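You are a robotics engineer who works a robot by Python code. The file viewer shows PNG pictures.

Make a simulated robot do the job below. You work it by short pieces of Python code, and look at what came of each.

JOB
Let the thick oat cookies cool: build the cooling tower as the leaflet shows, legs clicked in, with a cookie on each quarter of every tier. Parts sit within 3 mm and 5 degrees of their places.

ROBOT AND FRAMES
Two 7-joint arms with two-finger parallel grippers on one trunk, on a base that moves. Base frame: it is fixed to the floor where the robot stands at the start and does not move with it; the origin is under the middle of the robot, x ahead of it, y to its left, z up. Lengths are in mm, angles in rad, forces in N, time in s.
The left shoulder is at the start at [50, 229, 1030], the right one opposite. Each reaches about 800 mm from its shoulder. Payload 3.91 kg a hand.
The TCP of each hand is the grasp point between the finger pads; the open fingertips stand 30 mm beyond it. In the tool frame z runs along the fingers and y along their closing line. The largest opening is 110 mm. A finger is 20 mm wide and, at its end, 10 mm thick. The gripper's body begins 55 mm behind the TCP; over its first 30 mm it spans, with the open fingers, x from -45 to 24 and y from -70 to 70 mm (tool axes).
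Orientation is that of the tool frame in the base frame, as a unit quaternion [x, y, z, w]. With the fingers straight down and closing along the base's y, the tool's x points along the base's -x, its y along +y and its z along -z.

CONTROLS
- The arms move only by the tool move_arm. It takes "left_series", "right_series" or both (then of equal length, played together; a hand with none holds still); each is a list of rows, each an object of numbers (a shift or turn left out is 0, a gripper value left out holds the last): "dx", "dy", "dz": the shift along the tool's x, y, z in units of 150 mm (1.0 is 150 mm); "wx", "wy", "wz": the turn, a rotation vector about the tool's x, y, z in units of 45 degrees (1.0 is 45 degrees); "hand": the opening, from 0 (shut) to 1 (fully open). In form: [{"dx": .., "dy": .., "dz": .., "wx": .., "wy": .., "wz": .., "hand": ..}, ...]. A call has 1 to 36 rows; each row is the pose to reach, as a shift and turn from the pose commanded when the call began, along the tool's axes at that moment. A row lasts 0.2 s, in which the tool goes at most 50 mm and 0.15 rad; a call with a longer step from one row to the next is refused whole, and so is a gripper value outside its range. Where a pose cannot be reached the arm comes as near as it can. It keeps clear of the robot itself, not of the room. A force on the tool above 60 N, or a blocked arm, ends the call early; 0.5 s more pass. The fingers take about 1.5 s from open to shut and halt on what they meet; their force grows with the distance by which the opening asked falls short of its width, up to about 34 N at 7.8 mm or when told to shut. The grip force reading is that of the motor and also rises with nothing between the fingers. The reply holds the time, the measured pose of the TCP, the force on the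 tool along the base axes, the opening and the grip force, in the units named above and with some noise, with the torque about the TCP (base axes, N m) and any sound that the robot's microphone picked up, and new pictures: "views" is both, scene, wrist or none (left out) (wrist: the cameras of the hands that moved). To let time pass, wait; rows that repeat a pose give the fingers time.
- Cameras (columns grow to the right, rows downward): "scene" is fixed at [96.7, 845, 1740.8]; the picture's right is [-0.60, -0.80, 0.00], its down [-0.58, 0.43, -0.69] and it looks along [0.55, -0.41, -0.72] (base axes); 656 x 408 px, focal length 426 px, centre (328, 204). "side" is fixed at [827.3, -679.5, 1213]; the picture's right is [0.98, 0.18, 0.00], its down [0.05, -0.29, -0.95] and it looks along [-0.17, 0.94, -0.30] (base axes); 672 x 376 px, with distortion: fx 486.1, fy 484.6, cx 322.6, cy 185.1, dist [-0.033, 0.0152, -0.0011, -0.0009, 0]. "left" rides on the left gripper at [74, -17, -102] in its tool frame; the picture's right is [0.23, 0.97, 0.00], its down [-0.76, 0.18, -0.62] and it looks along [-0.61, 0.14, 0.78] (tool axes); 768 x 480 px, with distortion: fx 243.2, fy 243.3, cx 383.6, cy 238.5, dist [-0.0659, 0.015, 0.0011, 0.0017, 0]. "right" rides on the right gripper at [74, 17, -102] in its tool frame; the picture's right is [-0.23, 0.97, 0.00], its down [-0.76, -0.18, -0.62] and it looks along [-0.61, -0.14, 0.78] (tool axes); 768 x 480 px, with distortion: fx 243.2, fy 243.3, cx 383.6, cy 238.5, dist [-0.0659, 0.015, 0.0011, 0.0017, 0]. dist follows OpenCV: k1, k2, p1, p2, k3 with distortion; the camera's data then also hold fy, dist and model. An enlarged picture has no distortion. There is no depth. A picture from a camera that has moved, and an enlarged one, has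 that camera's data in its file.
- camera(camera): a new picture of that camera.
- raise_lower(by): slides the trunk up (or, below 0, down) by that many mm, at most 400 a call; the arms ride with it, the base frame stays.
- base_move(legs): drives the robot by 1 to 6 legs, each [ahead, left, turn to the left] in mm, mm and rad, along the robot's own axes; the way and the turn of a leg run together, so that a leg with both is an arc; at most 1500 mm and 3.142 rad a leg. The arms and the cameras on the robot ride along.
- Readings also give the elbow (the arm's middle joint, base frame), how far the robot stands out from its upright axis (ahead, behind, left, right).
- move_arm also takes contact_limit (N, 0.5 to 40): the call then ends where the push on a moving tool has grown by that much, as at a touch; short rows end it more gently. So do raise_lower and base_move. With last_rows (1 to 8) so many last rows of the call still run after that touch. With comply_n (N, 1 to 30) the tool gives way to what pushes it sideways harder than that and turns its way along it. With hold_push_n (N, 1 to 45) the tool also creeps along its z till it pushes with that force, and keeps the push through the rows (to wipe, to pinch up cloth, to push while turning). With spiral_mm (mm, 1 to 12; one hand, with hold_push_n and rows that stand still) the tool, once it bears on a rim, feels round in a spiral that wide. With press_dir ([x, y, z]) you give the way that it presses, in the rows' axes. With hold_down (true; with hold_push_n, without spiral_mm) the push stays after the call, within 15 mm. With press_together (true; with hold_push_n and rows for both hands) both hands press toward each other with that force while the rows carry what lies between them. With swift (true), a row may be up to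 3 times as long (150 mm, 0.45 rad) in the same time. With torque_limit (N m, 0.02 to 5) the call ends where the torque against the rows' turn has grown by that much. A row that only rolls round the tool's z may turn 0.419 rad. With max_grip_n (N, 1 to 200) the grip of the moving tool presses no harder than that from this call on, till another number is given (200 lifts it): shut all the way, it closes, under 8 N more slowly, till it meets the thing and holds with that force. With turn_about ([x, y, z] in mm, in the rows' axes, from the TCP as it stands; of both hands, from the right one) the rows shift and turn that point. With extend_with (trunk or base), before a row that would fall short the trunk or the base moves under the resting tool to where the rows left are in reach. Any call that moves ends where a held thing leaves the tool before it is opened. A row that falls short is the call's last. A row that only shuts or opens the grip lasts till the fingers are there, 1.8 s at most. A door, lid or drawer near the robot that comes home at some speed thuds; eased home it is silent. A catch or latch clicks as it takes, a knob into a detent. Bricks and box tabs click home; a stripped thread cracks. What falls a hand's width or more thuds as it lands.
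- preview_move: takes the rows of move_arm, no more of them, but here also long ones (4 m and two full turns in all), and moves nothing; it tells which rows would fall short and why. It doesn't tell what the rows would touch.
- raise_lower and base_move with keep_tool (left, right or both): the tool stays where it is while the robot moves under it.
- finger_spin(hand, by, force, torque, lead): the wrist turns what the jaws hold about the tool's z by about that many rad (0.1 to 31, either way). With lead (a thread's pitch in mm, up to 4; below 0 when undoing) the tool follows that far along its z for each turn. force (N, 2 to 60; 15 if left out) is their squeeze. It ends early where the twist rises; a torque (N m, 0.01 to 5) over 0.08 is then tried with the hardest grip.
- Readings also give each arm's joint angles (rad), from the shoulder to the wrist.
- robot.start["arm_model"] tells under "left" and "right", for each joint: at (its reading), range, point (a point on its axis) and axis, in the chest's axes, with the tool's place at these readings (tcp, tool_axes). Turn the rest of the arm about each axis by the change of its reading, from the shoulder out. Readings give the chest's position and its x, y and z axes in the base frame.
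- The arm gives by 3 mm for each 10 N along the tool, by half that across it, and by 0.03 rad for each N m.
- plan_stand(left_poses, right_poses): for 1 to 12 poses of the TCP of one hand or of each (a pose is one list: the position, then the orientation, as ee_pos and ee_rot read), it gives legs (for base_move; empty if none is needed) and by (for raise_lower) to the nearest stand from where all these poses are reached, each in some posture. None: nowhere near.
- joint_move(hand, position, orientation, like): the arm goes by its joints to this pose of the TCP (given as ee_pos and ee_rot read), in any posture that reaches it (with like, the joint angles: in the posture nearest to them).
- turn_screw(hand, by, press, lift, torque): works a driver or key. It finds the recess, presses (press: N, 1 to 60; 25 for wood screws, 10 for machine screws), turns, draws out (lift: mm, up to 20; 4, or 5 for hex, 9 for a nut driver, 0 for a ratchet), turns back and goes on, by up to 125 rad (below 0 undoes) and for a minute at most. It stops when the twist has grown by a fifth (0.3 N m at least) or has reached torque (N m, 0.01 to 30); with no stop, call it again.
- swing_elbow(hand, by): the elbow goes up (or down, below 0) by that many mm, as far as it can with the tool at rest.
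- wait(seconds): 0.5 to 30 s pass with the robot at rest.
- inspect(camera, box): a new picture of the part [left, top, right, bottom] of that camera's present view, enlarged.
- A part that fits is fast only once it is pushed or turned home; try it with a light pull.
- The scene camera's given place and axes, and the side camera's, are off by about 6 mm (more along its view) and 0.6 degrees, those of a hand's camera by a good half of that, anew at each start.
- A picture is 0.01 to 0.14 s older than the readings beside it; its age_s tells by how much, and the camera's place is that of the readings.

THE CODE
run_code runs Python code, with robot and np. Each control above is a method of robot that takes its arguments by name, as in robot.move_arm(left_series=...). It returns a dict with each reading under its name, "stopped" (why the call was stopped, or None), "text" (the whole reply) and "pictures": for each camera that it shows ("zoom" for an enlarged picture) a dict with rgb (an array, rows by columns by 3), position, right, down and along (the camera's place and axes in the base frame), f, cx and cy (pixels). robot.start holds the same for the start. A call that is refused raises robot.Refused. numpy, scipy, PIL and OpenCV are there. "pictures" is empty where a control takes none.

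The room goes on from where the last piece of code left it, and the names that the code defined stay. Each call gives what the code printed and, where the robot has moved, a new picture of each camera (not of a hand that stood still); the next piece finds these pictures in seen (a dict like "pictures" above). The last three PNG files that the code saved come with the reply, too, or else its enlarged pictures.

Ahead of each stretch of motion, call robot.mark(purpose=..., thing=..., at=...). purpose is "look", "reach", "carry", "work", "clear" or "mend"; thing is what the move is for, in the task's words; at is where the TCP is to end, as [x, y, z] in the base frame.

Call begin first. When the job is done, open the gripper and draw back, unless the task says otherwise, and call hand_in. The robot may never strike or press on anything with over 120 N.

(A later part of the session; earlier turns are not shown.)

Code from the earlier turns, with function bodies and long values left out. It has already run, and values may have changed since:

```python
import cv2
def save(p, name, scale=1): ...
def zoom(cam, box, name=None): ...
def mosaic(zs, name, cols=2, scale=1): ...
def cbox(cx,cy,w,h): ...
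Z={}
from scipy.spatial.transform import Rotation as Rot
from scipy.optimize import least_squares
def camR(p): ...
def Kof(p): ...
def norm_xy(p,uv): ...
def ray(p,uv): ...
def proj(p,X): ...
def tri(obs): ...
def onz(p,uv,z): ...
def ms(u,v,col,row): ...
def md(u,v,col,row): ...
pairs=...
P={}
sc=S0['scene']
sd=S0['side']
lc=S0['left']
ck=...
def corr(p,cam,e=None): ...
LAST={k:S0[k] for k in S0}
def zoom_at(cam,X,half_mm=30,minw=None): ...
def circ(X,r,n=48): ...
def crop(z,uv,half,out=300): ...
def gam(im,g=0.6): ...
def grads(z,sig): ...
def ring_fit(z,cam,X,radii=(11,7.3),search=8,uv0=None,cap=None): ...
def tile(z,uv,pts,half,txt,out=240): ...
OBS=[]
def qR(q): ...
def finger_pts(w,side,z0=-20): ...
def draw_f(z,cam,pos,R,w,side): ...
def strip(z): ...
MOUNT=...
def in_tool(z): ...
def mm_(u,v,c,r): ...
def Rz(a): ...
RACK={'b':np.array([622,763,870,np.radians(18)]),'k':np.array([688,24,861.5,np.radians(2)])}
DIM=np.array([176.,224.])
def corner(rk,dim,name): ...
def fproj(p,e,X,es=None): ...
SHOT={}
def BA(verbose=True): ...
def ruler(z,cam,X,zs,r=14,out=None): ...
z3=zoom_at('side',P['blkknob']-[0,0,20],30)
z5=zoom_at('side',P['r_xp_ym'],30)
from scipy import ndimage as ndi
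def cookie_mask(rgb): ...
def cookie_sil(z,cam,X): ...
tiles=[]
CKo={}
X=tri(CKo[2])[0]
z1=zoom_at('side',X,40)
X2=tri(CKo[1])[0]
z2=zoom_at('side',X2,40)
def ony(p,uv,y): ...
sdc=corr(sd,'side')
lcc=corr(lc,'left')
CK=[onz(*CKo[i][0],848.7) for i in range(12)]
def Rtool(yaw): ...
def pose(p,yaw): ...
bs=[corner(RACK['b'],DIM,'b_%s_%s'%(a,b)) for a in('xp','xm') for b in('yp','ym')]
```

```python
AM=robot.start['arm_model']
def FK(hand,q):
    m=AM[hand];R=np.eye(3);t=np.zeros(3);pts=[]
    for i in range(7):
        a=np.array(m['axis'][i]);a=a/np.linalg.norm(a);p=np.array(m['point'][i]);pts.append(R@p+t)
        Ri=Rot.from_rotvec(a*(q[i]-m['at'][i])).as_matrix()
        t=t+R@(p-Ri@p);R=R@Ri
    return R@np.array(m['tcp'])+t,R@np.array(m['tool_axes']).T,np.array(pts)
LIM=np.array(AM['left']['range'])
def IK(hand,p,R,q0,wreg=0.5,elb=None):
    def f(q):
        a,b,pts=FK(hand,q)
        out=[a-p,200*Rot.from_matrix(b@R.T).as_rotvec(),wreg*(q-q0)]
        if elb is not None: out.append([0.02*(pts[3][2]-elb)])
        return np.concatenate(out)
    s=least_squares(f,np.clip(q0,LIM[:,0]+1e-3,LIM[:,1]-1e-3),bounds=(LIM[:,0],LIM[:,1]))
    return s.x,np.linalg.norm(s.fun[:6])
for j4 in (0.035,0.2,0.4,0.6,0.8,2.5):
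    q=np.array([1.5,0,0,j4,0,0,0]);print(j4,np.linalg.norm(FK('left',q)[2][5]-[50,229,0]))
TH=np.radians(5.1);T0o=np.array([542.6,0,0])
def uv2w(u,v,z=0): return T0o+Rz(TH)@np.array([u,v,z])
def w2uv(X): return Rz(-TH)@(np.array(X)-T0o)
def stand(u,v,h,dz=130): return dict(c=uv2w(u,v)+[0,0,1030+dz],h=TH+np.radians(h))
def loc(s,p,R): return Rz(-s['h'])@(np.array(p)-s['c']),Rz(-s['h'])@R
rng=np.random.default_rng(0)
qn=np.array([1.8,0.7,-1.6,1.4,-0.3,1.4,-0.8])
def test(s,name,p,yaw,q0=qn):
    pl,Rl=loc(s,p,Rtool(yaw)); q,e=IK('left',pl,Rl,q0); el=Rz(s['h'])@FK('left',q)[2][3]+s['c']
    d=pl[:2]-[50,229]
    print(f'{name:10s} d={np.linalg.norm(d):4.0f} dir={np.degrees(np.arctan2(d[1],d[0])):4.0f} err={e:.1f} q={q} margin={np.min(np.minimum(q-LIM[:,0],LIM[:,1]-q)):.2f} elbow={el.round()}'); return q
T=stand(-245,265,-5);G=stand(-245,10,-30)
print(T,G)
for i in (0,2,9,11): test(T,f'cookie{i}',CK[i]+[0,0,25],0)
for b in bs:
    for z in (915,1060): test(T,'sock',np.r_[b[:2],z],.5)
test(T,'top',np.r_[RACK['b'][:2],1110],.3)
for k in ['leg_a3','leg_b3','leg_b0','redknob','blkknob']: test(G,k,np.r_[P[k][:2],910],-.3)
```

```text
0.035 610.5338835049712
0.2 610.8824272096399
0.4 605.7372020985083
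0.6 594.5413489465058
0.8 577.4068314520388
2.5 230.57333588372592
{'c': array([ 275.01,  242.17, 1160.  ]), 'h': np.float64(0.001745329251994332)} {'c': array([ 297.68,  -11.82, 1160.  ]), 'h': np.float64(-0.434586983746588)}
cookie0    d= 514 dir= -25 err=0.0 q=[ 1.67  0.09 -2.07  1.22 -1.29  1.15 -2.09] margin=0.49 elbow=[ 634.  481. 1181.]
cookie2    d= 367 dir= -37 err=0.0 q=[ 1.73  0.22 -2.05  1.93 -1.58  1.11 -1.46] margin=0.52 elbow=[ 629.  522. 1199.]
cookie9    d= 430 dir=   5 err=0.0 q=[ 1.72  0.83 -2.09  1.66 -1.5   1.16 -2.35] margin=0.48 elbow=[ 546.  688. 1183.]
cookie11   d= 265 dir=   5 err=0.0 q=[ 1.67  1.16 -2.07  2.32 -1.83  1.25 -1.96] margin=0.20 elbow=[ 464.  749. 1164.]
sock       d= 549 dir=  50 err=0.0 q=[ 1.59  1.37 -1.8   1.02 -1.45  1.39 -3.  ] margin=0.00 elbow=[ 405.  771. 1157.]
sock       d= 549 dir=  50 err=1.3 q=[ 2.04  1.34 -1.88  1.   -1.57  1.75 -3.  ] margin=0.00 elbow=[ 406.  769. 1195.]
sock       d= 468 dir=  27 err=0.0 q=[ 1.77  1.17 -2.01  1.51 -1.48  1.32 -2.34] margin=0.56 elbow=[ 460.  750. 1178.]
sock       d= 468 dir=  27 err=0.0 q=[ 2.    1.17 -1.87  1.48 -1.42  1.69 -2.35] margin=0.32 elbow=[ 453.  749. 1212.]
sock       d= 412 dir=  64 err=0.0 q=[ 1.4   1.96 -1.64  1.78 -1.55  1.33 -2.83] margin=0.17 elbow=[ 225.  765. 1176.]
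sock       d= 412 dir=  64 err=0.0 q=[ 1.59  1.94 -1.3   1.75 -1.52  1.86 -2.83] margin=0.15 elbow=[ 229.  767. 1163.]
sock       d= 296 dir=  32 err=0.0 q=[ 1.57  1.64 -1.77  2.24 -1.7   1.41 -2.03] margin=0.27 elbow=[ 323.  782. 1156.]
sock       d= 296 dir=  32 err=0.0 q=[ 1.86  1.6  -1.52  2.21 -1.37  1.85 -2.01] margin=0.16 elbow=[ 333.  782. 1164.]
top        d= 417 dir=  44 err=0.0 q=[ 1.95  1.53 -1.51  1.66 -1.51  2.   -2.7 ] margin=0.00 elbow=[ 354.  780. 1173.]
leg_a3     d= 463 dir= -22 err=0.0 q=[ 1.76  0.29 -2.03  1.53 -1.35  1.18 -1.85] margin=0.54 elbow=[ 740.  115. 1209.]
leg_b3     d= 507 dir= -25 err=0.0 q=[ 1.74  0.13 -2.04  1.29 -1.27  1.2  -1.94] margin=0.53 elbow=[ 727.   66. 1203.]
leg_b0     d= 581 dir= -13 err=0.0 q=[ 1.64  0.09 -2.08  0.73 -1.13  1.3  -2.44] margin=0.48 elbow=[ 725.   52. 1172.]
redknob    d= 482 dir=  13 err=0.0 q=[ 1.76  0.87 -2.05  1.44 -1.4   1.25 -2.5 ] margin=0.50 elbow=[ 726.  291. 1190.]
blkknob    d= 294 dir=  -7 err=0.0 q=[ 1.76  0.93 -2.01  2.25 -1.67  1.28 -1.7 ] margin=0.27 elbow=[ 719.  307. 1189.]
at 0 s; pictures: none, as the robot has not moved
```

```python
def show(r,hand='left'):
    print('t',r['time'],'stop',r['stopped'],'pos',r[hand+'_ee_pos'],'rot',r[hand+'_ee_rot'],'F',r[hand+'_wrist_force'],'Tq',r[hand+'_wrist_torque'],'w',r[hand+'_width'],'g',r[hand+'_gripper_force'])
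    print('   q',r[hand+'_joint angles'],'elbow',r[hand+'_elbow'],'chest',r['chest position'])
    known=('time','left_','right_','trunk travel','robot x','stands out','chest ')
    ex=[l for l in r['text'].split('\n') if l.strip() and not l.startswith(known)]
    if ex: print('   >>',ex)
robot.mark(purpose='reach',thing='first cookie',at=[631,575,1166])
r=robot.raise_lower(by=160,keep_tool='both'); show(r); show(r,'right')
print(r['text'])
r=robot.base_move(legs=[[260,245,0]]); show(r); print(r['text'])
```

```text
t 3.0 stop None pos [371.1, 330.6, 1166.0] rot [0.0, 1.0, 0.0, 0.0] F [0.2, -0.6, 0.1] Tq [-0.01, 0.01, -0.01] w 109.9 g 0.1
   q [-0.253, 2.159, 0.494, 1.946, 2.166, -1.524, 0.583] elbow [112.3, 483.6, 1359.1] chest [-0.7, -0.1, 1188.3]
t 3.0 stop None pos [416.7, 27.0, 1172.8] rot [0.0, 1.0, 0.0, 0.0] F [0.5, -0.3, -0.9] Tq [0.01, -0.03, 0.01] w 110.0 g 0.0
   q [2.009, 0.161, -1.564, 1.473, -1.147, 1.684, -1.801] elbow [327.5, -260.0, 1316.5] chest [-0.7, -0.1, 1188.3]
time: 3.0
left_ee_pos: [371.1, 330.6, 1166.0]
left_ee_rot: [0.0, 1.0, 0.0, 0.0]
left_wrist_force: [0.2, -0.6, 0.1]
left_wrist_torque: [-0.01, 0.01, -0.01]
left_width: 109.9
left_gripper_force: 0.1
left_joint angles: [-0.253, 2.159, 0.494, 1.946, 2.166, -1.524, 0.583]
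left_elbow: [112.3, 483.6, 1359.1]
right_ee_pos: [416.7, 27.0, 1172.8]
right_ee_rot: [0.0, 1.0, 0.0, 0.0]
right_wrist_force: [0.5, -0.3, -0.9]
right_wrist_torque: [0.01, -0.03, 0.01]
right_width: 110.0
right_gripper_force: 0.0
right_joint angles: [2.009, 0.161, -1.564, 1.473, -1.147, 1.684, -1.801]
right_elbow: [327.5, -260.0, 1316.5]
trunk travel left (down, up): [-410.0, 93.0]
robot x, y, heading: [1.6, 1.4, -0.004]
stands out: [461.0, 295.0, 556.0, 313.0]
chest position: [-0.7, -0.1, 1188.3]
chest axes: [[1.0, 0.0, 0.0], [0.0, 1.0, 0.0], [0.0, 0.0, 1.0]]
t 6.1 stop None pos [623.1, 580.8, 1167.3] rot [-0.003, 1.0, 0.0, 0.0] F [0.1, -0.4, 0.1] Tq [0.02, 0.0, 0.0] w 109.9 g 0.1
   q [-0.251, 2.161, 0.494, 1.944, 2.166, -1.524, 0.583] elbow [365.9, 730.7, 1357.6] chest [253.3, 249.9, 1188.3]
time: 6.1
left_ee_pos: [623.1, 580.8, 1167.3]
left_ee_rot: [-0.003, 1.0, 0.0, 0.0]
left_wrist_force: [0.1, -0.4, 0.1]
left_wrist_torque: [0.02, 0.0, 0.0]
left_width: 109.9
left_gripper_force: 0.1
left_joint angles: [-0.251, 2.161, 0.494, 1.944, 2.166, -1.524, 0.583]
left_elbow: [365.9, 730.7, 1357.6]
right_ee_pos: [668.7, 277.9, 1172.1]
right_ee_rot: [-0.001, 1.0, 0.0, 0.0]
right_wrist_force: [1.2, -0.3, 0.4]
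right_wrist_torque: [-0.02, -0.01, 0.05]
right_width: 110.0
right_gripper_force: 0.1
right_joint angles: [2.009, 0.159, -1.564, 1.473, -1.147, 1.684, -1.801]
right_elbow: [583.2, -6.8, 1318.3]
trunk travel left (down, up): [-409.0, 94.0]
robot x, y, heading: [250.3, 244.2, 0.003]
stands out: [461.0, 295.0, 556.0, 312.0]
chest position: [253.3, 249.9, 1188.3]
chest axes: [[1.0, 0.0032, -0.0002], [-0.0032, 1.0, -0.0003], [0.0002, 0.0003, 1.0]]
at 6 s; pictures: scene, right, left, side
```

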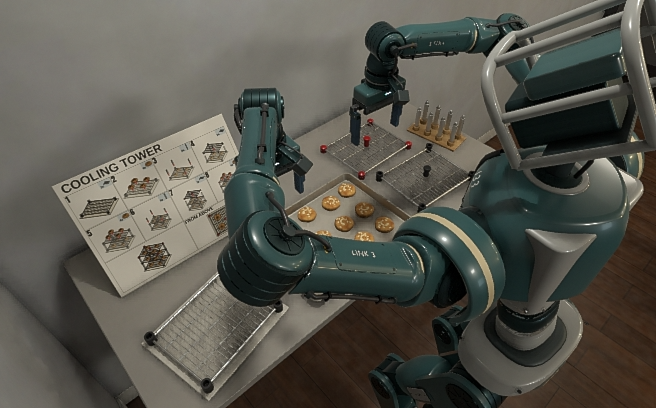

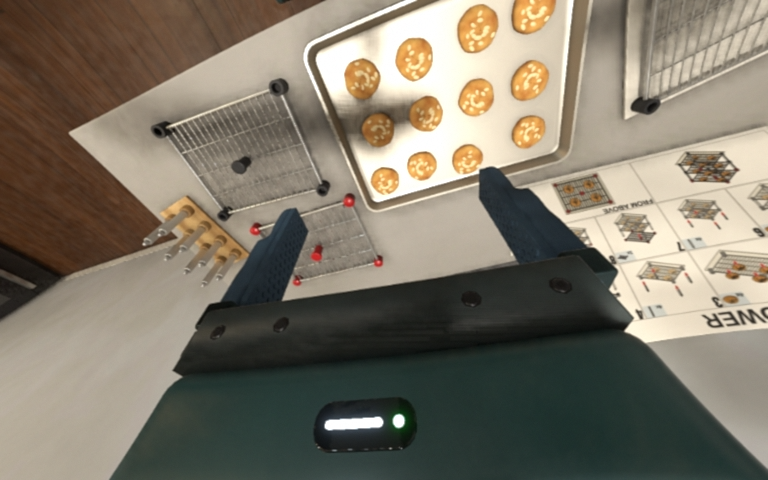

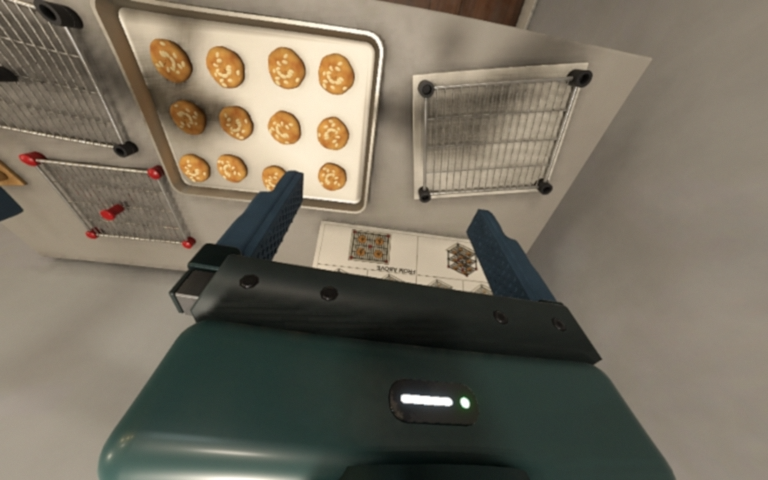

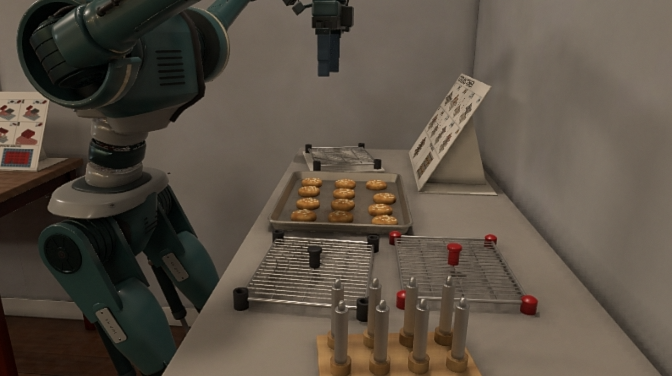

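```python
LAST.update(seen); RD=r
def look_rings(cam,names,shot,search=5,add=True,minscore=0.3):
    tl=[]
    for k in names:
        X=corner(RACK[k.split('_')[0]],DIM,k)
        z=zoom_at(cam,X); uv,s,sc_,pts=ring_fit(z,cam,X,(10.7,7.1),search=search)
        p=corr(z,cam); d=np.dot(X-p['position'],p['along'])
        print(cam,k,'offset on plane',(onz(p,uv,X[2])-X)[:2],'scale %.3f score %.2f'%(s,sc_))
        tl.append(tile(z,uv,pts,20*z['f']/d,f'{cam} {k} {s:.3f}'))
        if add and sc_>minscore: OBS.append(dict(cam=cam,k=k,p=strip(z),uv=uv,shot=shot,s=s))
    return tl
B4=['b_xp_ym','b_xm_ym','b_xp_yp','b_xm_yp'];K4=[k.replace('b_','k_') for k in B4]
tl=look_rings('left',B4+['k_xp_yp','k_xm_yp'],1)+look_rings('right',K4+['b_xp_ym'],1)
mosaic(tl,'m1.png',6)
BA()
print(SHOT)
print(LAST['left']['position'],r['left_ee_pos'],LAST['right']['position'],r['right_ee_pos'])
```

```text
left b_xp_ym offset on plane [1.85 1.29] scale 0.995 score 0.67
left b_xm_ym offset on plane [1.89 1.27] scale 0.988 score 0.69
left b_xp_yp offset on plane [2.04 1.56] scale 0.990 score 0.70
left b_xm_yp offset on plane [2.1  0.83] scale 0.997 score 0.59
left k_xp_yp offset on plane [1.12 2.73] scale 0.992 score 0.77
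left k_xm_yp offset on plane [1.68 3.66] scale 0.990 score 0.75
right k_xp_ym offset on plane [ 1.2  -0.06] scale 0.998 score 0.80
right k_xm_ym offset on plane [ 1.02 -0.14] scale 1.001 score 0.86
right k_xp_yp offset on plane [1.16 0.46] scale 1.004 score 0.72
right k_xm_yp offset on plane [1.01 0.35] scale 1.005 score 0.72
right b_xp_ym offset on plane [1.39 1.57] scale 1.000 score 0.66
scene [-1.99  2.2  -0.5 ] [0.21 0.29 0.04] sd [1.3  1.   1.29]
side [ 1.62 -0.18  1.18] [ 0.16  0.23 -0.1 ] sd [1.63 0.89 2.11]
left [-4.45 -1.26 -2.92] [ 0.07 -0.3   0.28] sd [0.34 0.33 0.42]
right [-2.22 -2.18  1.4 ] [-0.05  0.07  0.  ] sd [0.84 0.86 0.69]
b [625.81 761.66 873.39] 17.902493783413895 sd [0.73 0.76 0.72]
k [690.3   20.27 865.42] 1.5279610719594465 sd [0.86 0.83 0.7 ]
dim [175.9  223.84] cost 16.006853023864874 144
{('left', 0): array([ 0.74,  0.21,  0.76,  0.  , -0.  , -0.  ]), ('right', 0): array([ 0.08, -0.05,  0.16,  0.  , -0.  ,  0.  ]), ('left', 1): array([-0.16, -0.15,  0.61, -0.  ,  0.  ,  0.  ]), ('right', 1): array([-0.19, -0.05, -0.26, -0.  ,  0.  ,  0.  ])}
[ 548.6  563.7 1268.3] [623.1, 580.8, 1167.3] [ 595.4  295.2 1275.2] [668.7, 277.9, 1172.1]
at 6 s; pictures: m1.png
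```

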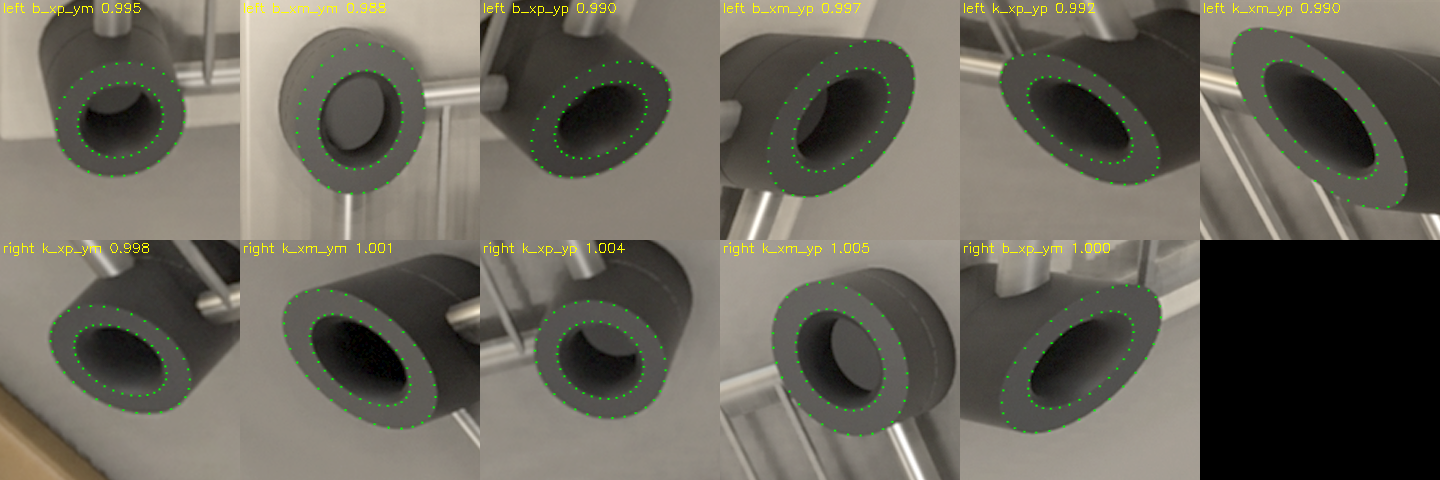

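```python
CKall={i:[] for i in range(12)}
def cookie_center(z,cam,X,r=26.3):
    # fit a shift of a simple cookie model's silhouette to the seen one
    p=corr(z,cam); c,h=cookie_sil(z,cam,X)
    prof=[(-7,r-2.5),(-4,r-.3),(0,r),(3,r-1),(6,r-5),(8.5,r-12),(10,2)]
    Xc=np.array(X,float)
    for it in range(3):
        q=proj(p,np.vstack([circ(Xc+[0,0,a],b,40) for a,b in prof])); M=cv2.moments(cv2.convexHull(q.astype(np.float32)))
        cm=np.array([M['m10'],M['m01']])/M['m00']; Xc=onz(p,proj(p,Xc)[0]+c-cm,X[2])
    return Xc,proj(p,Xc)[0],cv2.contourArea(h.astype(np.float32))/M['m00'],h
for i in range(12):
    X=np.r_[CK[i][:2],848.5];obs=[];line=[]
    for cam in ('left','right'):
        if (cam,i) in [('left',6),('right',11),('right',8)]: continue
        z=zoom_at(cam,X,48); Xc,uv,ar,h=cookie_center(z,cam,X); obs.append((corr(z,cam),uv)); line.append(Xc); print(i,cam,(Xc-X)[:2],'area %.2f'%ar,end=' | ')
    if len(obs)==2: print('tri z',tri(obs)[0][2].round(1),end='')
    print(); CKall[i]=np.mean(line,0)
lcc=corr(LAST['left'],'left'); rcc=corr(LAST['right'],'right')
fl=np.array([onz(lcc,uv,842) for uv in [(119,8),(375,42),(358,203),(186,188)]]);print(fl)
print(np.array([onz(lcc,uv,864) for uv in [(240,14),(350,30),(380,100),(370,180),(330,208),(200,196),(140,130)]]))
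z=zoom('left',[80,0,420,230],'m1.png')
```

```text
0 left [1.39 0.85] area 1.08 | 0 right [1.2  0.78] area 1.04 | tri z 848.4
1 left [-0.36  3.83] area 1.21 | 1 right [-0.36  0.53] area 1.11 | tri z 843.3
2 left [1.29 1.54] area 1.09 | 2 right [0.79 0.86] area 1.03 | tri z 847.6
3 left [1.48 0.82] area 1.07 | 3 right [1.27 1.37] area 1.05 | tri z 849.4
4 left [1.54 0.82] area 1.07 | 4 right [1.03 1.01] area 1.05 | tri z 848.9
5 left [1.73 1.21] area 1.07 | 5 right [1.15 1.09] area 1.03 | tri z 848.5
6 right [1.51 1.5 ] area 1.05 | 
7 left [1.44 1.25] area 1.06 | 7 right [1.05 1.61] area 1.05 | tri z 849.1
8 left [1.81 1.2 ] area 1.06 | 
9 left [1.37 1.64] area 1.05 | 9 right [1.07 2.24] area 1.06 | tri z 849.5
10 left [2.03 1.29] area 1.05 | 10 right [1.48 1.88] area 1.06 | tri z 849.6
11 left [1.67 1.64] area 1.04 | 
[[574.17 199.38 842.  ]
 [538.86 543.67 842.  ]
 [802.36 564.07 842.  ]
 [842.75 218.23 842.  ]]
[[546.2  369.09 864.  ]
 [533.76 509.91 864.  ]
 [606.77 566.43 864.  ]
 [737.33 577.09 864.  ]
 [812.4  512.17 864.  ]
 [840.18 259.4  864.  ]
 [729.29 185.22 864.  ]]
at 6 s; pictures: m1.png
```

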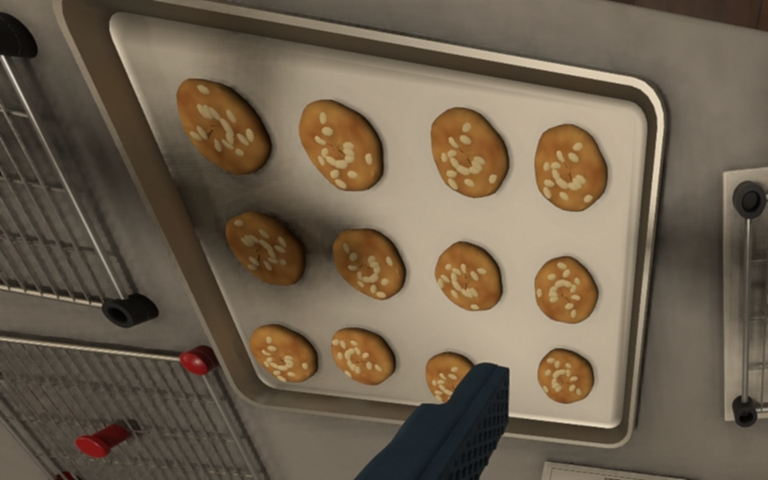

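```python
CKall[1]=np.r_[CK[1][:2]+[1.3,1.0],848.5]
CK=[np.array(CKall[i]) for i in range(12)]
floor=np.float32([[574,199],[539,544],[796,564],[831,220]])
def clear_of(i,yaw,left,w=66):
    pts=np.array([[x,s*y,0] for s in(-1,1) for x in np.linspace(-10,10,5) for y in (w/2,w/2+10)])@Rz(yaw).T+CK[i]
    a=min([np.linalg.norm(pts[:,:2]-CK[j][:2],axis=1).min()-27.5 for j in left if j!=i]+[99])
    b=min(cv2.pointPolygonTest(floor,(float(p[0]),float(p[1])),True) for p in pts)
    return min(a,b)
order=[10,9,11,7,8,6,4,5,3,1,0,2]; left=list(range(12))
for i in order:
    print(i,CK[i][:2],[(d,int(clear_of(i,np.radians(d),left))) for d in range(-40,61,10)]); left.remove(i)
CUR=dict(c=np.array([253.3,249.9,1188.3]),h=-0.003)
q0=np.array(RD['left_joint angles'])
qn=np.array([1.8,0.8,-2.1,1.6,1.65,-1.1,0.8])
for zz in (930,960):
  for q_ in (qn,q0):
    q1=test(CUR,'first',np.r_[CK[10][:2],zz],np.radians(20),q_)
    for s in np.linspace(0,1,6):
        a,b,pts=FK('left',q0+(q1-q0)*s);print('    ',(a+CUR['c']).round(),'tilt',np.degrees(np.arccos(-b[2,2])).round(),'elbow',(pts[3]+CUR['c']).round())
```

```text
10 [676.52 501.27] [(-40, 15), (-30, 12), (-20, 9), (-10, 8), (0, 9), (10, 9), (20, 8), (30, 10), (40, 12), (50, 16), (60, 13)]
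9 [754.4  508.46] [(-40, 9), (-30, 11), (-20, 8), (-10, 8), (0, 8), (10, 8), (20, 8), (30, 9), (40, 11), (50, 9), (60, 6)]
11 [590.08 496.12] [(-40, 8), (-30, 8), (-20, 3), (-10, 1), (0, 2), (10, 2), (20, 1), (30, 3), (40, 7), (50, 8), (60, 5)]
7 [683.87 421.54] [(-40, 21), (-30, 15), (-20, 11), (-10, 8), (0, 9), (10, 9), (20, 8), (30, 10), (40, 15), (50, 21), (60, 17)]
8 [597.48 423.57] [(-40, 8), (-30, 12), (-20, 18), (-10, 19), (0, 18), (10, 19), (20, 18), (30, 19), (40, 13), (50, 8), (60, 5)]
6 [781.78 404.75] [(-40, -7), (-30, -3), (-20, 2), (-10, 8), (0, 11), (10, 10), (20, 10), (30, 3), (40, -2), (50, -6), (60, -10)]
4 [691.25 341.35] [(-40, 19), (-30, 15), (-20, 10), (-10, 8), (0, 9), (10, 9), (20, 8), (30, 10), (40, 14), (50, 18), (60, 13)]
5 [613.35 334.48] [(-40, 15), (-30, 15), (-20, 10), (-10, 8), (0, 9), (10, 9), (20, 8), (30, 10), (40, 14), (50, 15), (60, 12)]
3 [776.61 323.06] [(-40, 5), (-30, 10), (-20, 5), (-10, 1), (0, 0), (10, 1), (20, 1), (30, 1), (40, 4), (50, 6), (60, 2)]
1 [698.88 261.65] [(-40, 14), (-30, 11), (-20, 9), (-10, 8), (0, 8), (10, 8), (20, 8), (30, 9), (40, 11), (50, 14), (60, 13)]
0 [790.46 251.96] [(-40, -2), (-30, -5), (-20, -8), (-10, -8), (0, -8), (10, -8), (20, -8), (30, -7), (40, -5), (50, -2), (60, -3)]
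2 [620.74 254.74] [(-40, 14), (-30, 10), (-20, 8), (-10, 7), (0, 8), (10, 8), (20, 7), (30, 8), (40, 10), (50, 14), (60, 11)]
first      d= 373 dir=   4 err=0.0 q=[ 1.86  0.92 -2.16  1.93  1.61 -1.18  1.3 ] margin=0.40 elbow=[ 500.  716. 1235.]
     [ 626.  580. 1166.] tilt 0.0 elbow [ 365.  731. 1359.]
     [ 609.  661. 1115.] tilt 10.0 elbow [ 305.  771. 1294.]
     [ 614.  653. 1035.] tilt 20.0 elbow [ 307.  789. 1213.]
     [639. 579. 973.] tilt 24.0 elbow [ 363.  783. 1162.]
     [657. 506. 940.] tilt 18.0 elbow [ 441.  757. 1169.]
code19:19: RuntimeWarning: invalid value encountered in arccos
  a,b,pts=FK('left',q0+(q1-q0)*s);print('    ',(a+CUR['c']).round(),'tilt',np.degrees(np.arccos(-b[2,2])).round(),'elbow',(pts[3]+CUR['c']).round())
     [676. 503. 930.] tilt nan elbow [ 498.  716. 1235.]
first      d= 373 dir=   4 err=0.0 q=[-0.95  2.48  0.49  1.93  1.89 -0.83  1.23] margin=0.09 elbow=[ 518.  662. 1319.]
     [ 626.  580. 1166.] tilt 0.0 elbow [ 365.  731. 1359.]
     [ 650.  570. 1125.] tilt 2.0 elbow [ 394.  719. 1363.]
     [ 668.  558. 1080.] tilt 3.0 elbow [ 425.  706. 1361.]
     [ 679.  543. 1032.] tilt 3.0 elbow [ 457.  693. 1353.]
     [682. 525. 982.] tilt 2.0 elbow [ 488.  678. 1339.]
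     [676. 503. 930.] tilt nan elbow [ 517.  663. 1319.]
first      d= 373 dir=   4 err=0.0 q=[ 1.93  0.94 -2.14  1.95  1.67 -1.24  1.29] margin=0.42 elbow=[ 493.  719. 1246.]
     [ 626.  580. 1166.] tilt 0.0 elbow [ 365.  731. 1359.]
     [ 607.  659. 1121.] tilt 10.0 elbow [ 304.  771. 1295.]
     [ 612.  650. 1047.] tilt 20.0 elbow [ 305.  788. 1215.]
     [638. 578. 992.] tilt 24.0 elbow [ 361.  783. 1166.]
     [657. 507. 965.] tilt 18.0 elbow [ 438.  759. 1177.]
     [676. 503. 960.] tilt nan elbow [ 491.  719. 1246.]
first      d= 373 dir=   4 err=0.0 q=[-0.87  2.46  0.49  1.95  1.95 -0.88  1.19] margin=0.10 elbow=[ 505.  665. 1335.]
     [ 626.  580. 1166.] tilt 0.0 elbow [ 365.  731. 1359.]
     [ 647.  569. 1130.] tilt 1.0 elbow [ 391.  720. 1364.]
     [ 663.  556. 1091.] tilt 2.0 elbow [ 419.  707. 1364.]
     [ 674.  541. 1049.] tilt 2.0 elbow [ 448.  694. 1359.]
     [ 679.  523. 1005.] tilt 2.0 elbow [ 476.  680. 1350.]
     [676. 503. 960.] tilt nan elbow [ 504.  666. 1335.]
at 6 s; pictures: none, as the robot has not moved
```

```python
zf=zoom('left',[80,0,420,230]); zfc=corr(zf,'left')
print([onz(zfc,uv,842)[:2] for uv in [(258,377),(272,390),(610,427),(620,418),(112,22),(125,13),(635,103),(646,115)]])
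EST={}
def meas(r,hand='left'): return np.array(r[hand+'_ee_pos'],float),qR(r[hand+'_ee_rot'])
def yaw_of(R): return np.arctan2(-R[1,0],-R[0,0])
def smooth(s): s=np.clip(s,0,1); return s*s*(3-2*s)
def curve(wp,rad):
    wp=[np.array(w,float) for w in wp]; pts=[wp[0]]
    for i in range(1,len(wp)-1):
        a,b,c=wp[i-1],wp[i],wp[i+1]; la,lc=np.linalg.norm(a-b),np.linalg.norm(c-b)
        ra,rc=rad[i-1] if isinstance(rad[i-1],tuple) else (rad[i-1],rad[i-1])
        p=b+(a-b)/la*min(ra,la*(1 if i==1 else .5)); q=b+(c-b)/lc*min(rc,lc*(1 if i==len(wp)-2 else .5))
        for t in np.linspace(0,1,25): pts.append((1-t)**2*p+2*t*(1-t)*b+t*t*q)
    pts.append(wp[-1]); pts=np.array(pts)
    keep=np.r_[True,np.linalg.norm(np.diff(pts,axis=0),axis=1)>1e-6]; pts=pts[keep]
    return pts,np.r_[0,np.cumsum(np.linalg.norm(np.diff(pts,axis=0),axis=1))]
def steps(L,v0,v1,vmax=46,acc=11,nmin=1):
    best=None
    for n in range(max(1,nmin),80):
        i=np.arange(n); v=np.minimum(np.minimum(v0+acc*i,v1+acc*0.8*(n-1-i)),vmax)
        if v.sum()>=L: return np.cumsum(v)*L/v.sum()
def plan(wp,rad=None,R1=None,hand='left',v0=12,v1=6,turn=(0,0),w=None,w0=None,wspan=(0,0),vmax=46,start=None):
    p0,R0=EST[hand] if start is None else start
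    R1=R0 if R1 is None else R1
    pts,S=curve([p0]+list(wp),rad or [40]*len(wp)); L=S[-1]
    rv=Rot.from_matrix(R0.T@R1).as_rotvec(); nmin=1
    while True:
        ss=steps(L,v0,v1,vmax,nmin=nmin)
        f=smooth((ss-turn[0])/max(1e-6,L-turn[1]-turn[0]))
        if np.max(np.diff(np.r_[0,f]))*np.linalg.norm(rv)<0.145: break
        nmin=len(ss)+1
    out=[]
    for s,fi in zip(ss,f):
        p=np.array([np.interp(s,S,pts[:,k]) for k in range(3)])
        wi=None
        if w is not None: wi=w if w0 is None else w0+(w-w0)*smooth((s-wspan[0])/max(1e-6,L-wspan[1]-wspan[0]))
        out.append((p,R0@Rot.from_rotvec(rv*fi).as_matrix(),wi))
    return out
def rows(path,hand='left'):
    p0,R0=EST[hand];out=[]
    for p,R,w in path:
        d=R0.T@(p-p0)/150; a=Rot.from_matrix(R0.T@R).as_rotvec()/(np.pi/4)
        row=dict(dx=float(d[0]),dy=float(d[1]),dz=float(d[2]),wx=float(a[0]),wy=float(a[1]),wz=float(a[2]))
        if w is not None: row['hand']=float(np.clip(w/110.,0,1))
        out.append(row)
    return out
def fuse(r,pred,hand='left',k=0.4,kr=0.15):
    pm,Rm=meas(r,hand); e=pm-pred[0]; er=Rot.from_matrix(Rm@pred[1].T).as_rotvec()
    print('   err vs plan',e,'deg',np.degrees(er))
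    if r['stopped'] or np.linalg.norm(e)>4: k=1
    if np.linalg.norm(er)>0.02: kr=1
    EST[hand]=(pred[0]+k*e,Rot.from_rotvec(kr*er).as_matrix()@pred[1])
def go(path,hand='left',k=0.4,kr=0.15,extra={},**kw):
    global RD
    r=robot.move_arm(**{hand+'_series':rows(path,hand)},**extra,**kw); RD=r; show(r,hand); fuse(r,path[-1][:2],hand,k,kr); return r
def mark(purpose,thing,at): robot.mark(purpose=purpose,thing=thing,at=[float(round(v,1)) for v in at])
yaw=np.radians(20); tgt=np.r_[CK[10][:2],950]
q1=test(CUR,'first',tgt,yaw,qn)
mark('reach','cookie',np.r_[CK[10][:2],874])
ps=pose(tgt,yaw)
r=robot.joint_move(hand='left',position=ps[:3],orientation=ps[3:],like=[float(v) for v in q1]);RD=r; show(r)
fuse(r,(tgt,Rtool(yaw))); EST['right']=meas(r,'right')
```

```text
[array([824.86, 216.08]), array([836.75, 225.42]), array([802.99, 557.75]), array([790.14, 566.18]), array([578.43, 198.44]), array([571.9 , 208.58]), array([541.97, 535.24]), array([546.62, 544.03])]
first      d= 373 dir=   4 err=0.0 q=[ 1.9   0.94 -2.15  1.95  1.65 -1.22  1.29] margin=0.42 elbow=[ 495.  718. 1242.]
t 10.7 stop None pos [676.3, 501.5, 949.5] rot [-0.176, 0.984, -0.001, -0.001] F [-0.2, 0.0, 0.3] Tq [0.01, -0.01, -0.01] w 109.9 g 0.0
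   q [1.833, 0.951, -2.061, 1.939, 1.618, -1.258, 1.292] elbow [492.6, 720.6, 1230.9] chest [252.4, 248.6, 1189.4]
   err vs plan [-0.22  0.23 -0.5 ] deg [-0.13  0.09  0.28]
at 11 s; pictures: scene, left, side, 130_zoom.png
```

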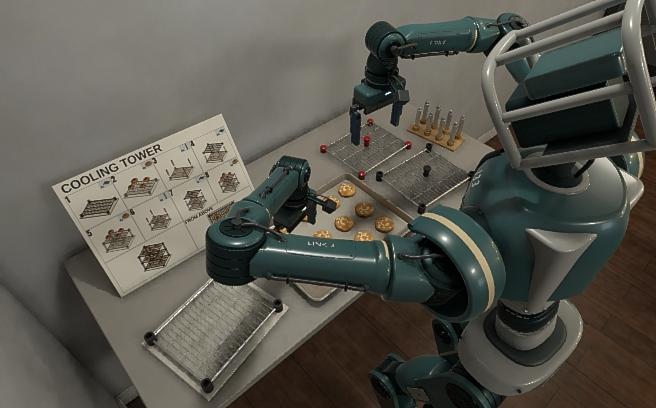

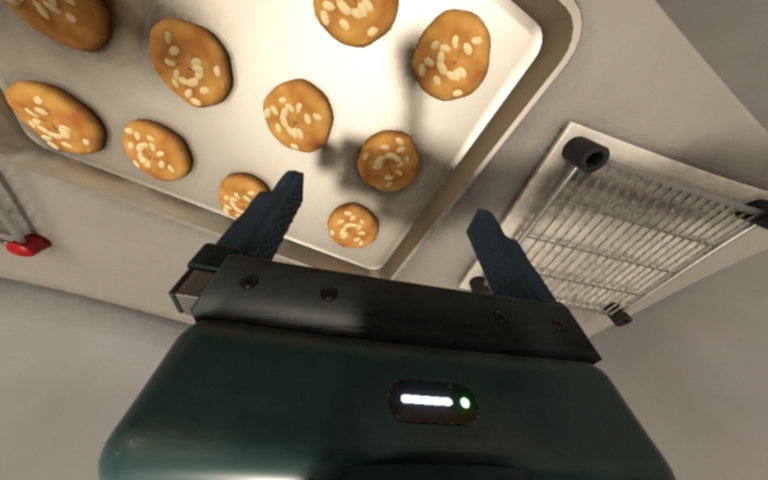

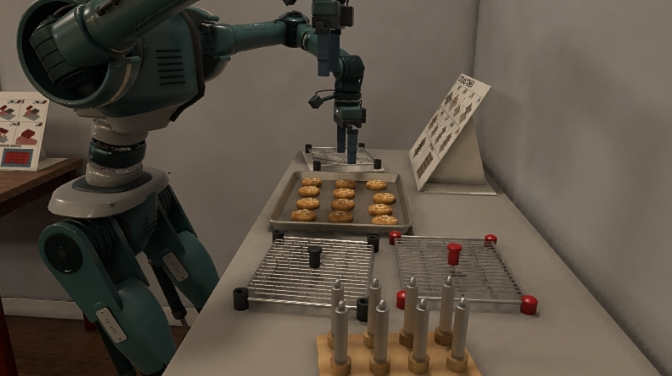

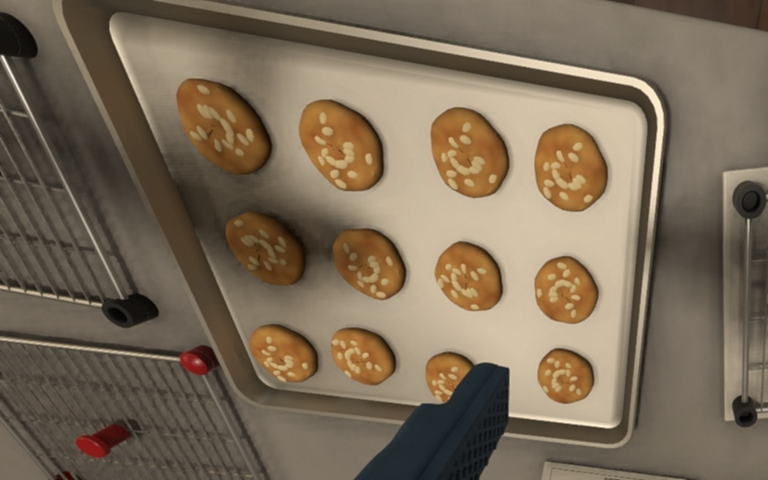

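```python
LAST.update(seen)
tl=look_rings('left',['b_xm_ym'],2)
for i in (10,9,11,7,4):
    z=zoom_at('left',CK[i],45); Xc,uv,ar,h=cookie_center(z,'left',CK[i]); print(i,(Xc-CK[i])[:2],'area %.2f'%ar)
    d=np.dot(CK[i]-z['position'],z['along']); tl.append(tile(z,uv,np.repeat(h,2,0),40*z['f']/d,f'{i}'))
mosaic(tl,'m1.png',6)
BA()
pr=plan([[570,-70,1172]],hand='right',v0=14,v1=10)
print(len(pr),robot.preview_move(right_series=rows(pr,'right'))['text'])
z=zoom('left',[440,0,600,100],'m2.png')
```

```text
left b_xm_ym offset on plane [ 0.21 -0.29] scale 1.005 score 0.70
10 [-0.39 -0.1 ] area 1.08
9 [-1.05 -0.14] area 1.09
11 [-0.98  0.02] area 1.05
7 [-0.58 -0.26] area 1.06
4 [-0.7  -0.03] area 1.09
scene [-2.03  2.2  -0.57] [0.22 0.29 0.04] sd [1.29 1.   1.21]
side [ 1.66 -0.12  0.9 ] [ 0.16  0.23 -0.1 ] sd [1.62 0.87 1.83]
left [-4.45 -1.26 -2.93] [ 0.07 -0.3   0.29] sd [0.34 0.33 0.42]
right [-2.29 -2.15  1.44] [-0.05  0.06  0.01] sd [0.8  0.84 0.67]
b [625.91 761.67 873.3 ] 17.900853739041168 sd [0.62 0.71 0.65]
k [690.38  20.14 865.34] 1.5247279956460003 sd [0.8  0.71 0.64]
dim [175.93 223.88] cost 16.048683188638982 152
12 every row is in reach
at 11 s; pictures: scene, side, m1.png, m2.png
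```

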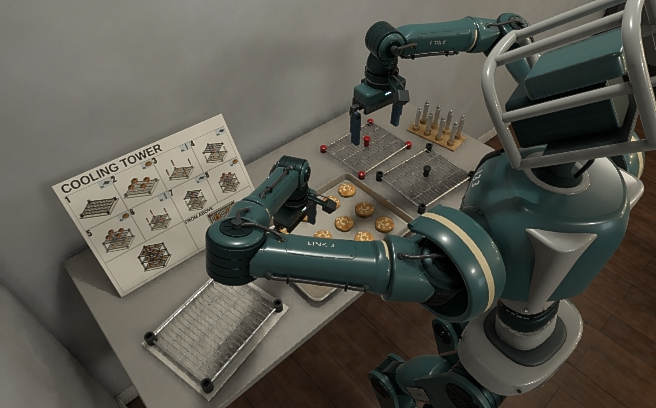

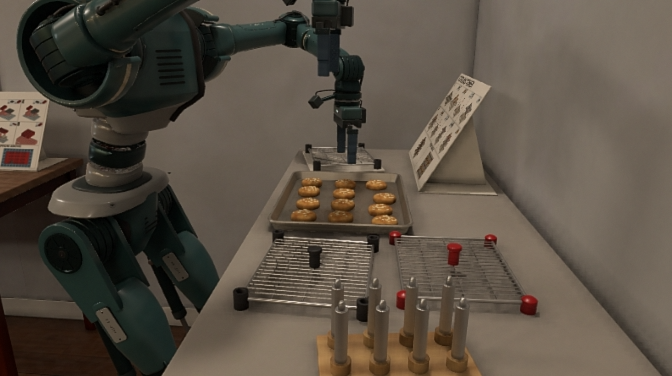

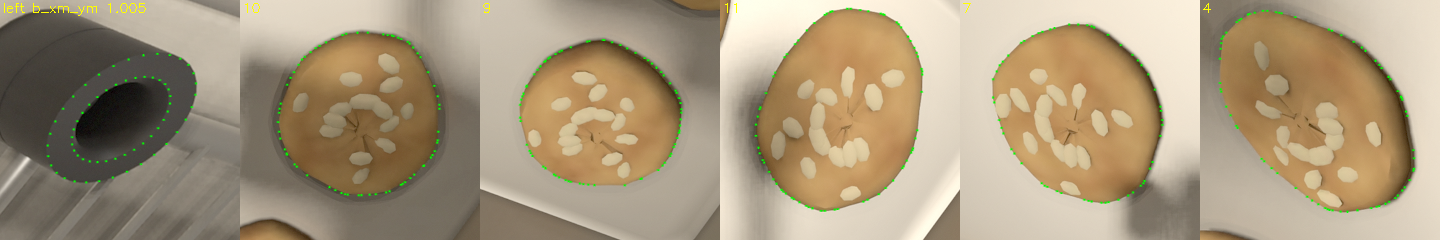

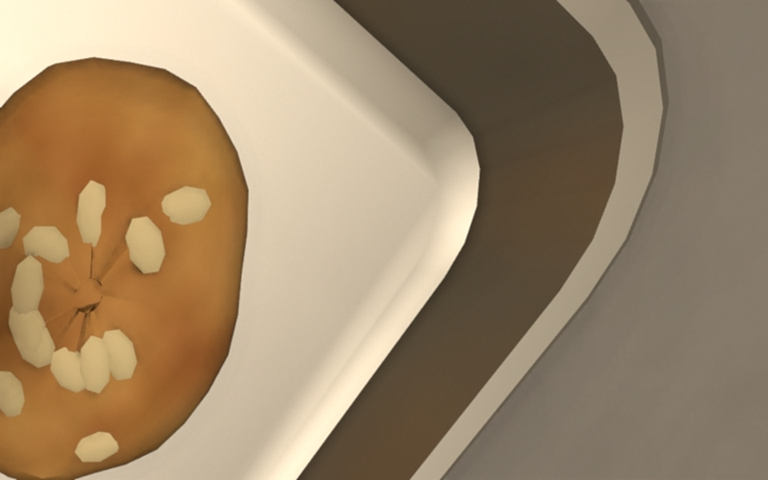

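```python
for i in range(12): CK[i]=CK[i]+[-0.5,0,0]
ZG=874.5
tgt=np.r_[CK[10][:2],ZG]; p0,R0=EST['left']; R1=Rtool(np.radians(20))
fr=np.cumsum([6,9,11,11,10,9,7,5,4,3]);fr=fr/fr[-1]
pl=[(p0+(tgt-p0)*f,R1,66) for f in fr]
pr=plan([[570,-70,1172]],hand='right',v0=22,v1=16,vmax=48); print(len(pr))
while len(pr)<len(pl): pr.append(pr[-1])
assert len(pr)==len(pl)
mark('reach','cookie',tgt)
r=go(pl,extra=dict(right_series=rows(pr,'right'))); show(r,'right')
if not r['stopped'] and abs(r['left_wrist_force'][2])<3:
    r=go([(*EST['left'],0)],max_grip_n=6)
```

```text
11
Traceback (most recent call last):
  File "code22", line 8, in <module>
    assert len(pr)==len(pl)
           ^^^^^^^^^^^^^^^^
AssertionError
at 11 s; pictures: none, as the robot has not moved
```

```python
fr=np.cumsum([5,8,10,10,10,9,7,6,5,4,3]);fr=fr/fr[-1]
pl=[(p0+(tgt-p0)*f,R1,66) for f in fr]
mark('reach','cookie',tgt)
r=go(pl,extra=dict(right_series=rows(pr,'right'))); show(r,'right')
if not r['stopped'] and abs(r['left_wrist_force'][2])<3:
    r=go([(*EST['left'],0)],max_grip_n=6)
```

```text
t 13.3 stop None pos [677.1, 502.0, 874.4] rot [-0.176, 0.984, -0.002, 0.0] F [0.6, -0.5, -0.5] Tq [-0.01, 0.03, 0.03] w 66.6 g 0.0
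   q [1.669, 0.895, -2.121, 1.864, 1.491, -1.098, 1.319] elbow [510.5, 712.7, 1201.6] chest [254.2, 249.9, 1190.9]
   >> ["left joints allow a turn about the tool's z of: [4.189, -1.571]", "right joints allow a turn about the tool's z of: [5.236, -0.698]"]
   err vs plan [ 1.08  0.73 -0.1 ] deg [-0.23 -0.04  0.28]
t 13.3 stop None pos [570.9, -70.6, 1172.2] rot [-0.002, 1.0, 0.002, 0.001] F [-0.5, -0.4, -0.5] Tq [-0.01, -0.01, -0.02] w 110.0 g 0.1
   q [2.009, 1.325, -1.422, 2.136, -1.145, 1.981, -2.231] elbow [390.0, -275.9, 1237.6] chest [254.2, 249.9, 1190.9]
   >> ["left joints allow a turn about the tool's z of: [4.189, -1.571]", "right joints allow a turn about the tool's z of: [5.236, -0.698]"]
t 14.4 stop None pos [677.3, 502.2, 874.1] rot [-0.176, 0.984, -0.002, 0.0] F [0.0, 0.1, 0.3] Tq [-0.01, -0.03, -0.03] w 53.1 g 6.5
   q [1.669, 0.895, -2.121, 1.864, 1.491, -1.098, 1.319] elbow [510.5, 712.7, 1201.6] chest [254.3, 250.0, 1190.9]
   >> ["left joints allow a turn about the tool's z of: [4.189, -1.571]"]
   err vs plan [ 0.85  0.64 -0.36] deg [-0.19 -0.03  0.24]
at 14 s; pictures: scene, right, left, side
```

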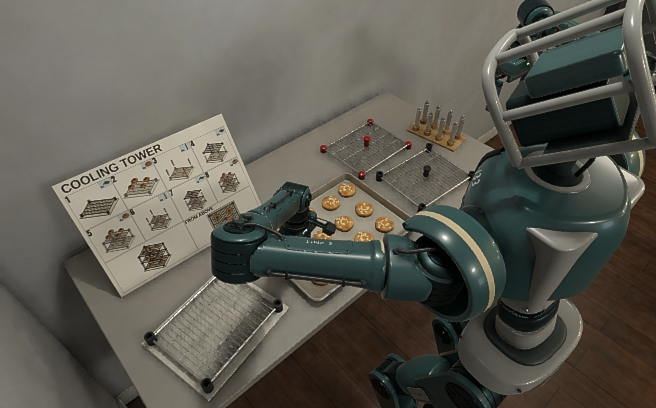

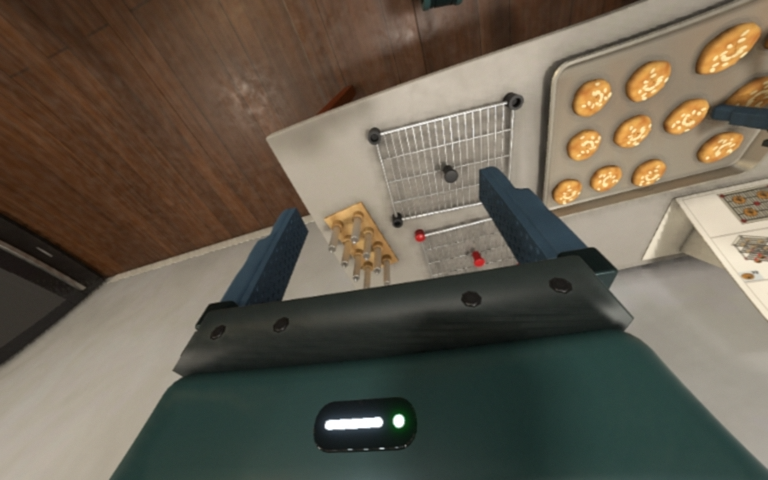

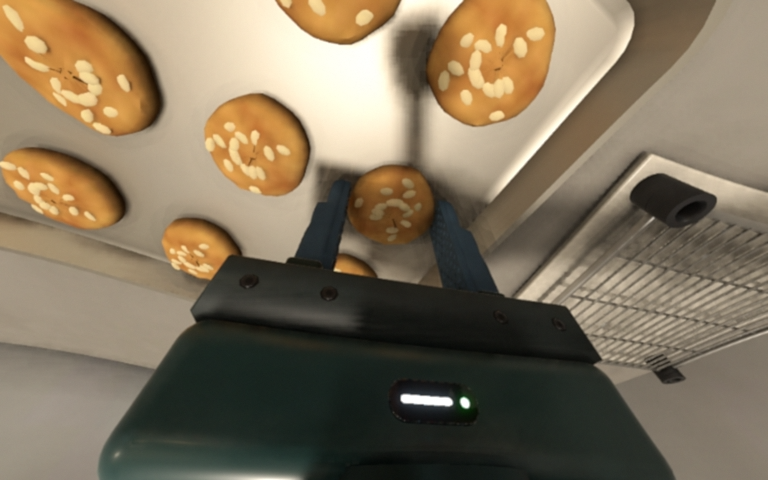

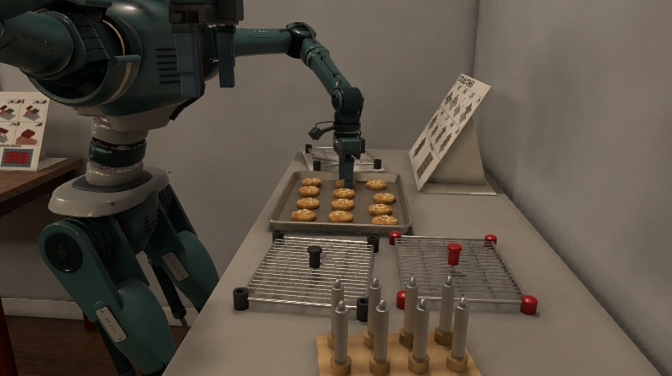

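```python
LAST.update(seen)
def tool_cam(z): 
    q=dict(z); q.update(MOUNT); q.pop('_R',None); return q
def world_cam(z,est=None):
    p,R=EST['left'] if est is None else est
    q=dict(z); q.pop('_R',None); q['position']=p+R@MOUNT['position']
    for k in('right','down','along'): q[k]=R@MOUNT[k]
    return q
def held_cookie(dz=-26):
    p,R=EST['left']; z=world_cam(zoom('left',cbox(392,203,200,125)))
    X=p+[0,0,dz]; Xc,uv,ar,h=cookie_center(z,'left',X,27.2)
    off=R.T@(Xc-p); print('cookie in hand (tool axes)',off,'area %.2f'%ar); return off,tile(z,uv,np.repeat(h,2,0),240,'held',300)
off,t0=held_cookie()
Xk=corner(RACK['k'],DIM,'k_xm_ym'); z1=zoom_at('side',Xk+[25,0,-10],25)
Xb=corner(RACK['b'],DIM,'b_xm_ym'); z2=zoom_at('side',Xb+[25,0,-10],25)
z3=zoom_at('side',CK[3],40)
mosaic([ruler(z1,'side',Xk,range(836,872,2),22),ruler(z2,'side',Xb,range(836,880,2),22),ruler(z3,'side',CK[3],range(836,872,2),28),t0],'m1.png',2,1.3)
for i in (3,4,5):
    z=zoom_at('side',CK[i],40); p=corr(z,'side'); d=p['position'][:2]-CK[i][:2]; d/=np.linalg.norm(d)
    uv=proj(p,np.r_[CK[i][:2]+d*24,842])[0]; col=z['rgb'][int(uv[1])-14:int(uv[1])+12,int(uv[0])]
    print(i,[int(c[0])-int(c[2]) for c in col])
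```

```text
cookie in hand (tool axes) [ 0.39 -0.76 26.  ] area 1.08
3 [42, 49, 63, 78, 86, 90, 91, 92, 92, 93, 92, 89, 81, 75, 72, 71, 72, 72, 71, 65, 59, 57, 63, 74, 82, 87]
4 [47, 45, 43, 42, 40, 38, 39, 55, 75, 88, 90, 88, 84, 82, 82, 83, 82, 80, 82, 87, 89, 86, 80, 81, 90, 96]
5 [47, 45, 43, 41, 38, 37, 37, 39, 60, 78, 89, 93, 94, 95, 94, 94, 89, 82, 73, 69, 68, 68, 69, 71, 72, 73]
at 14 s; pictures: m1.png
```

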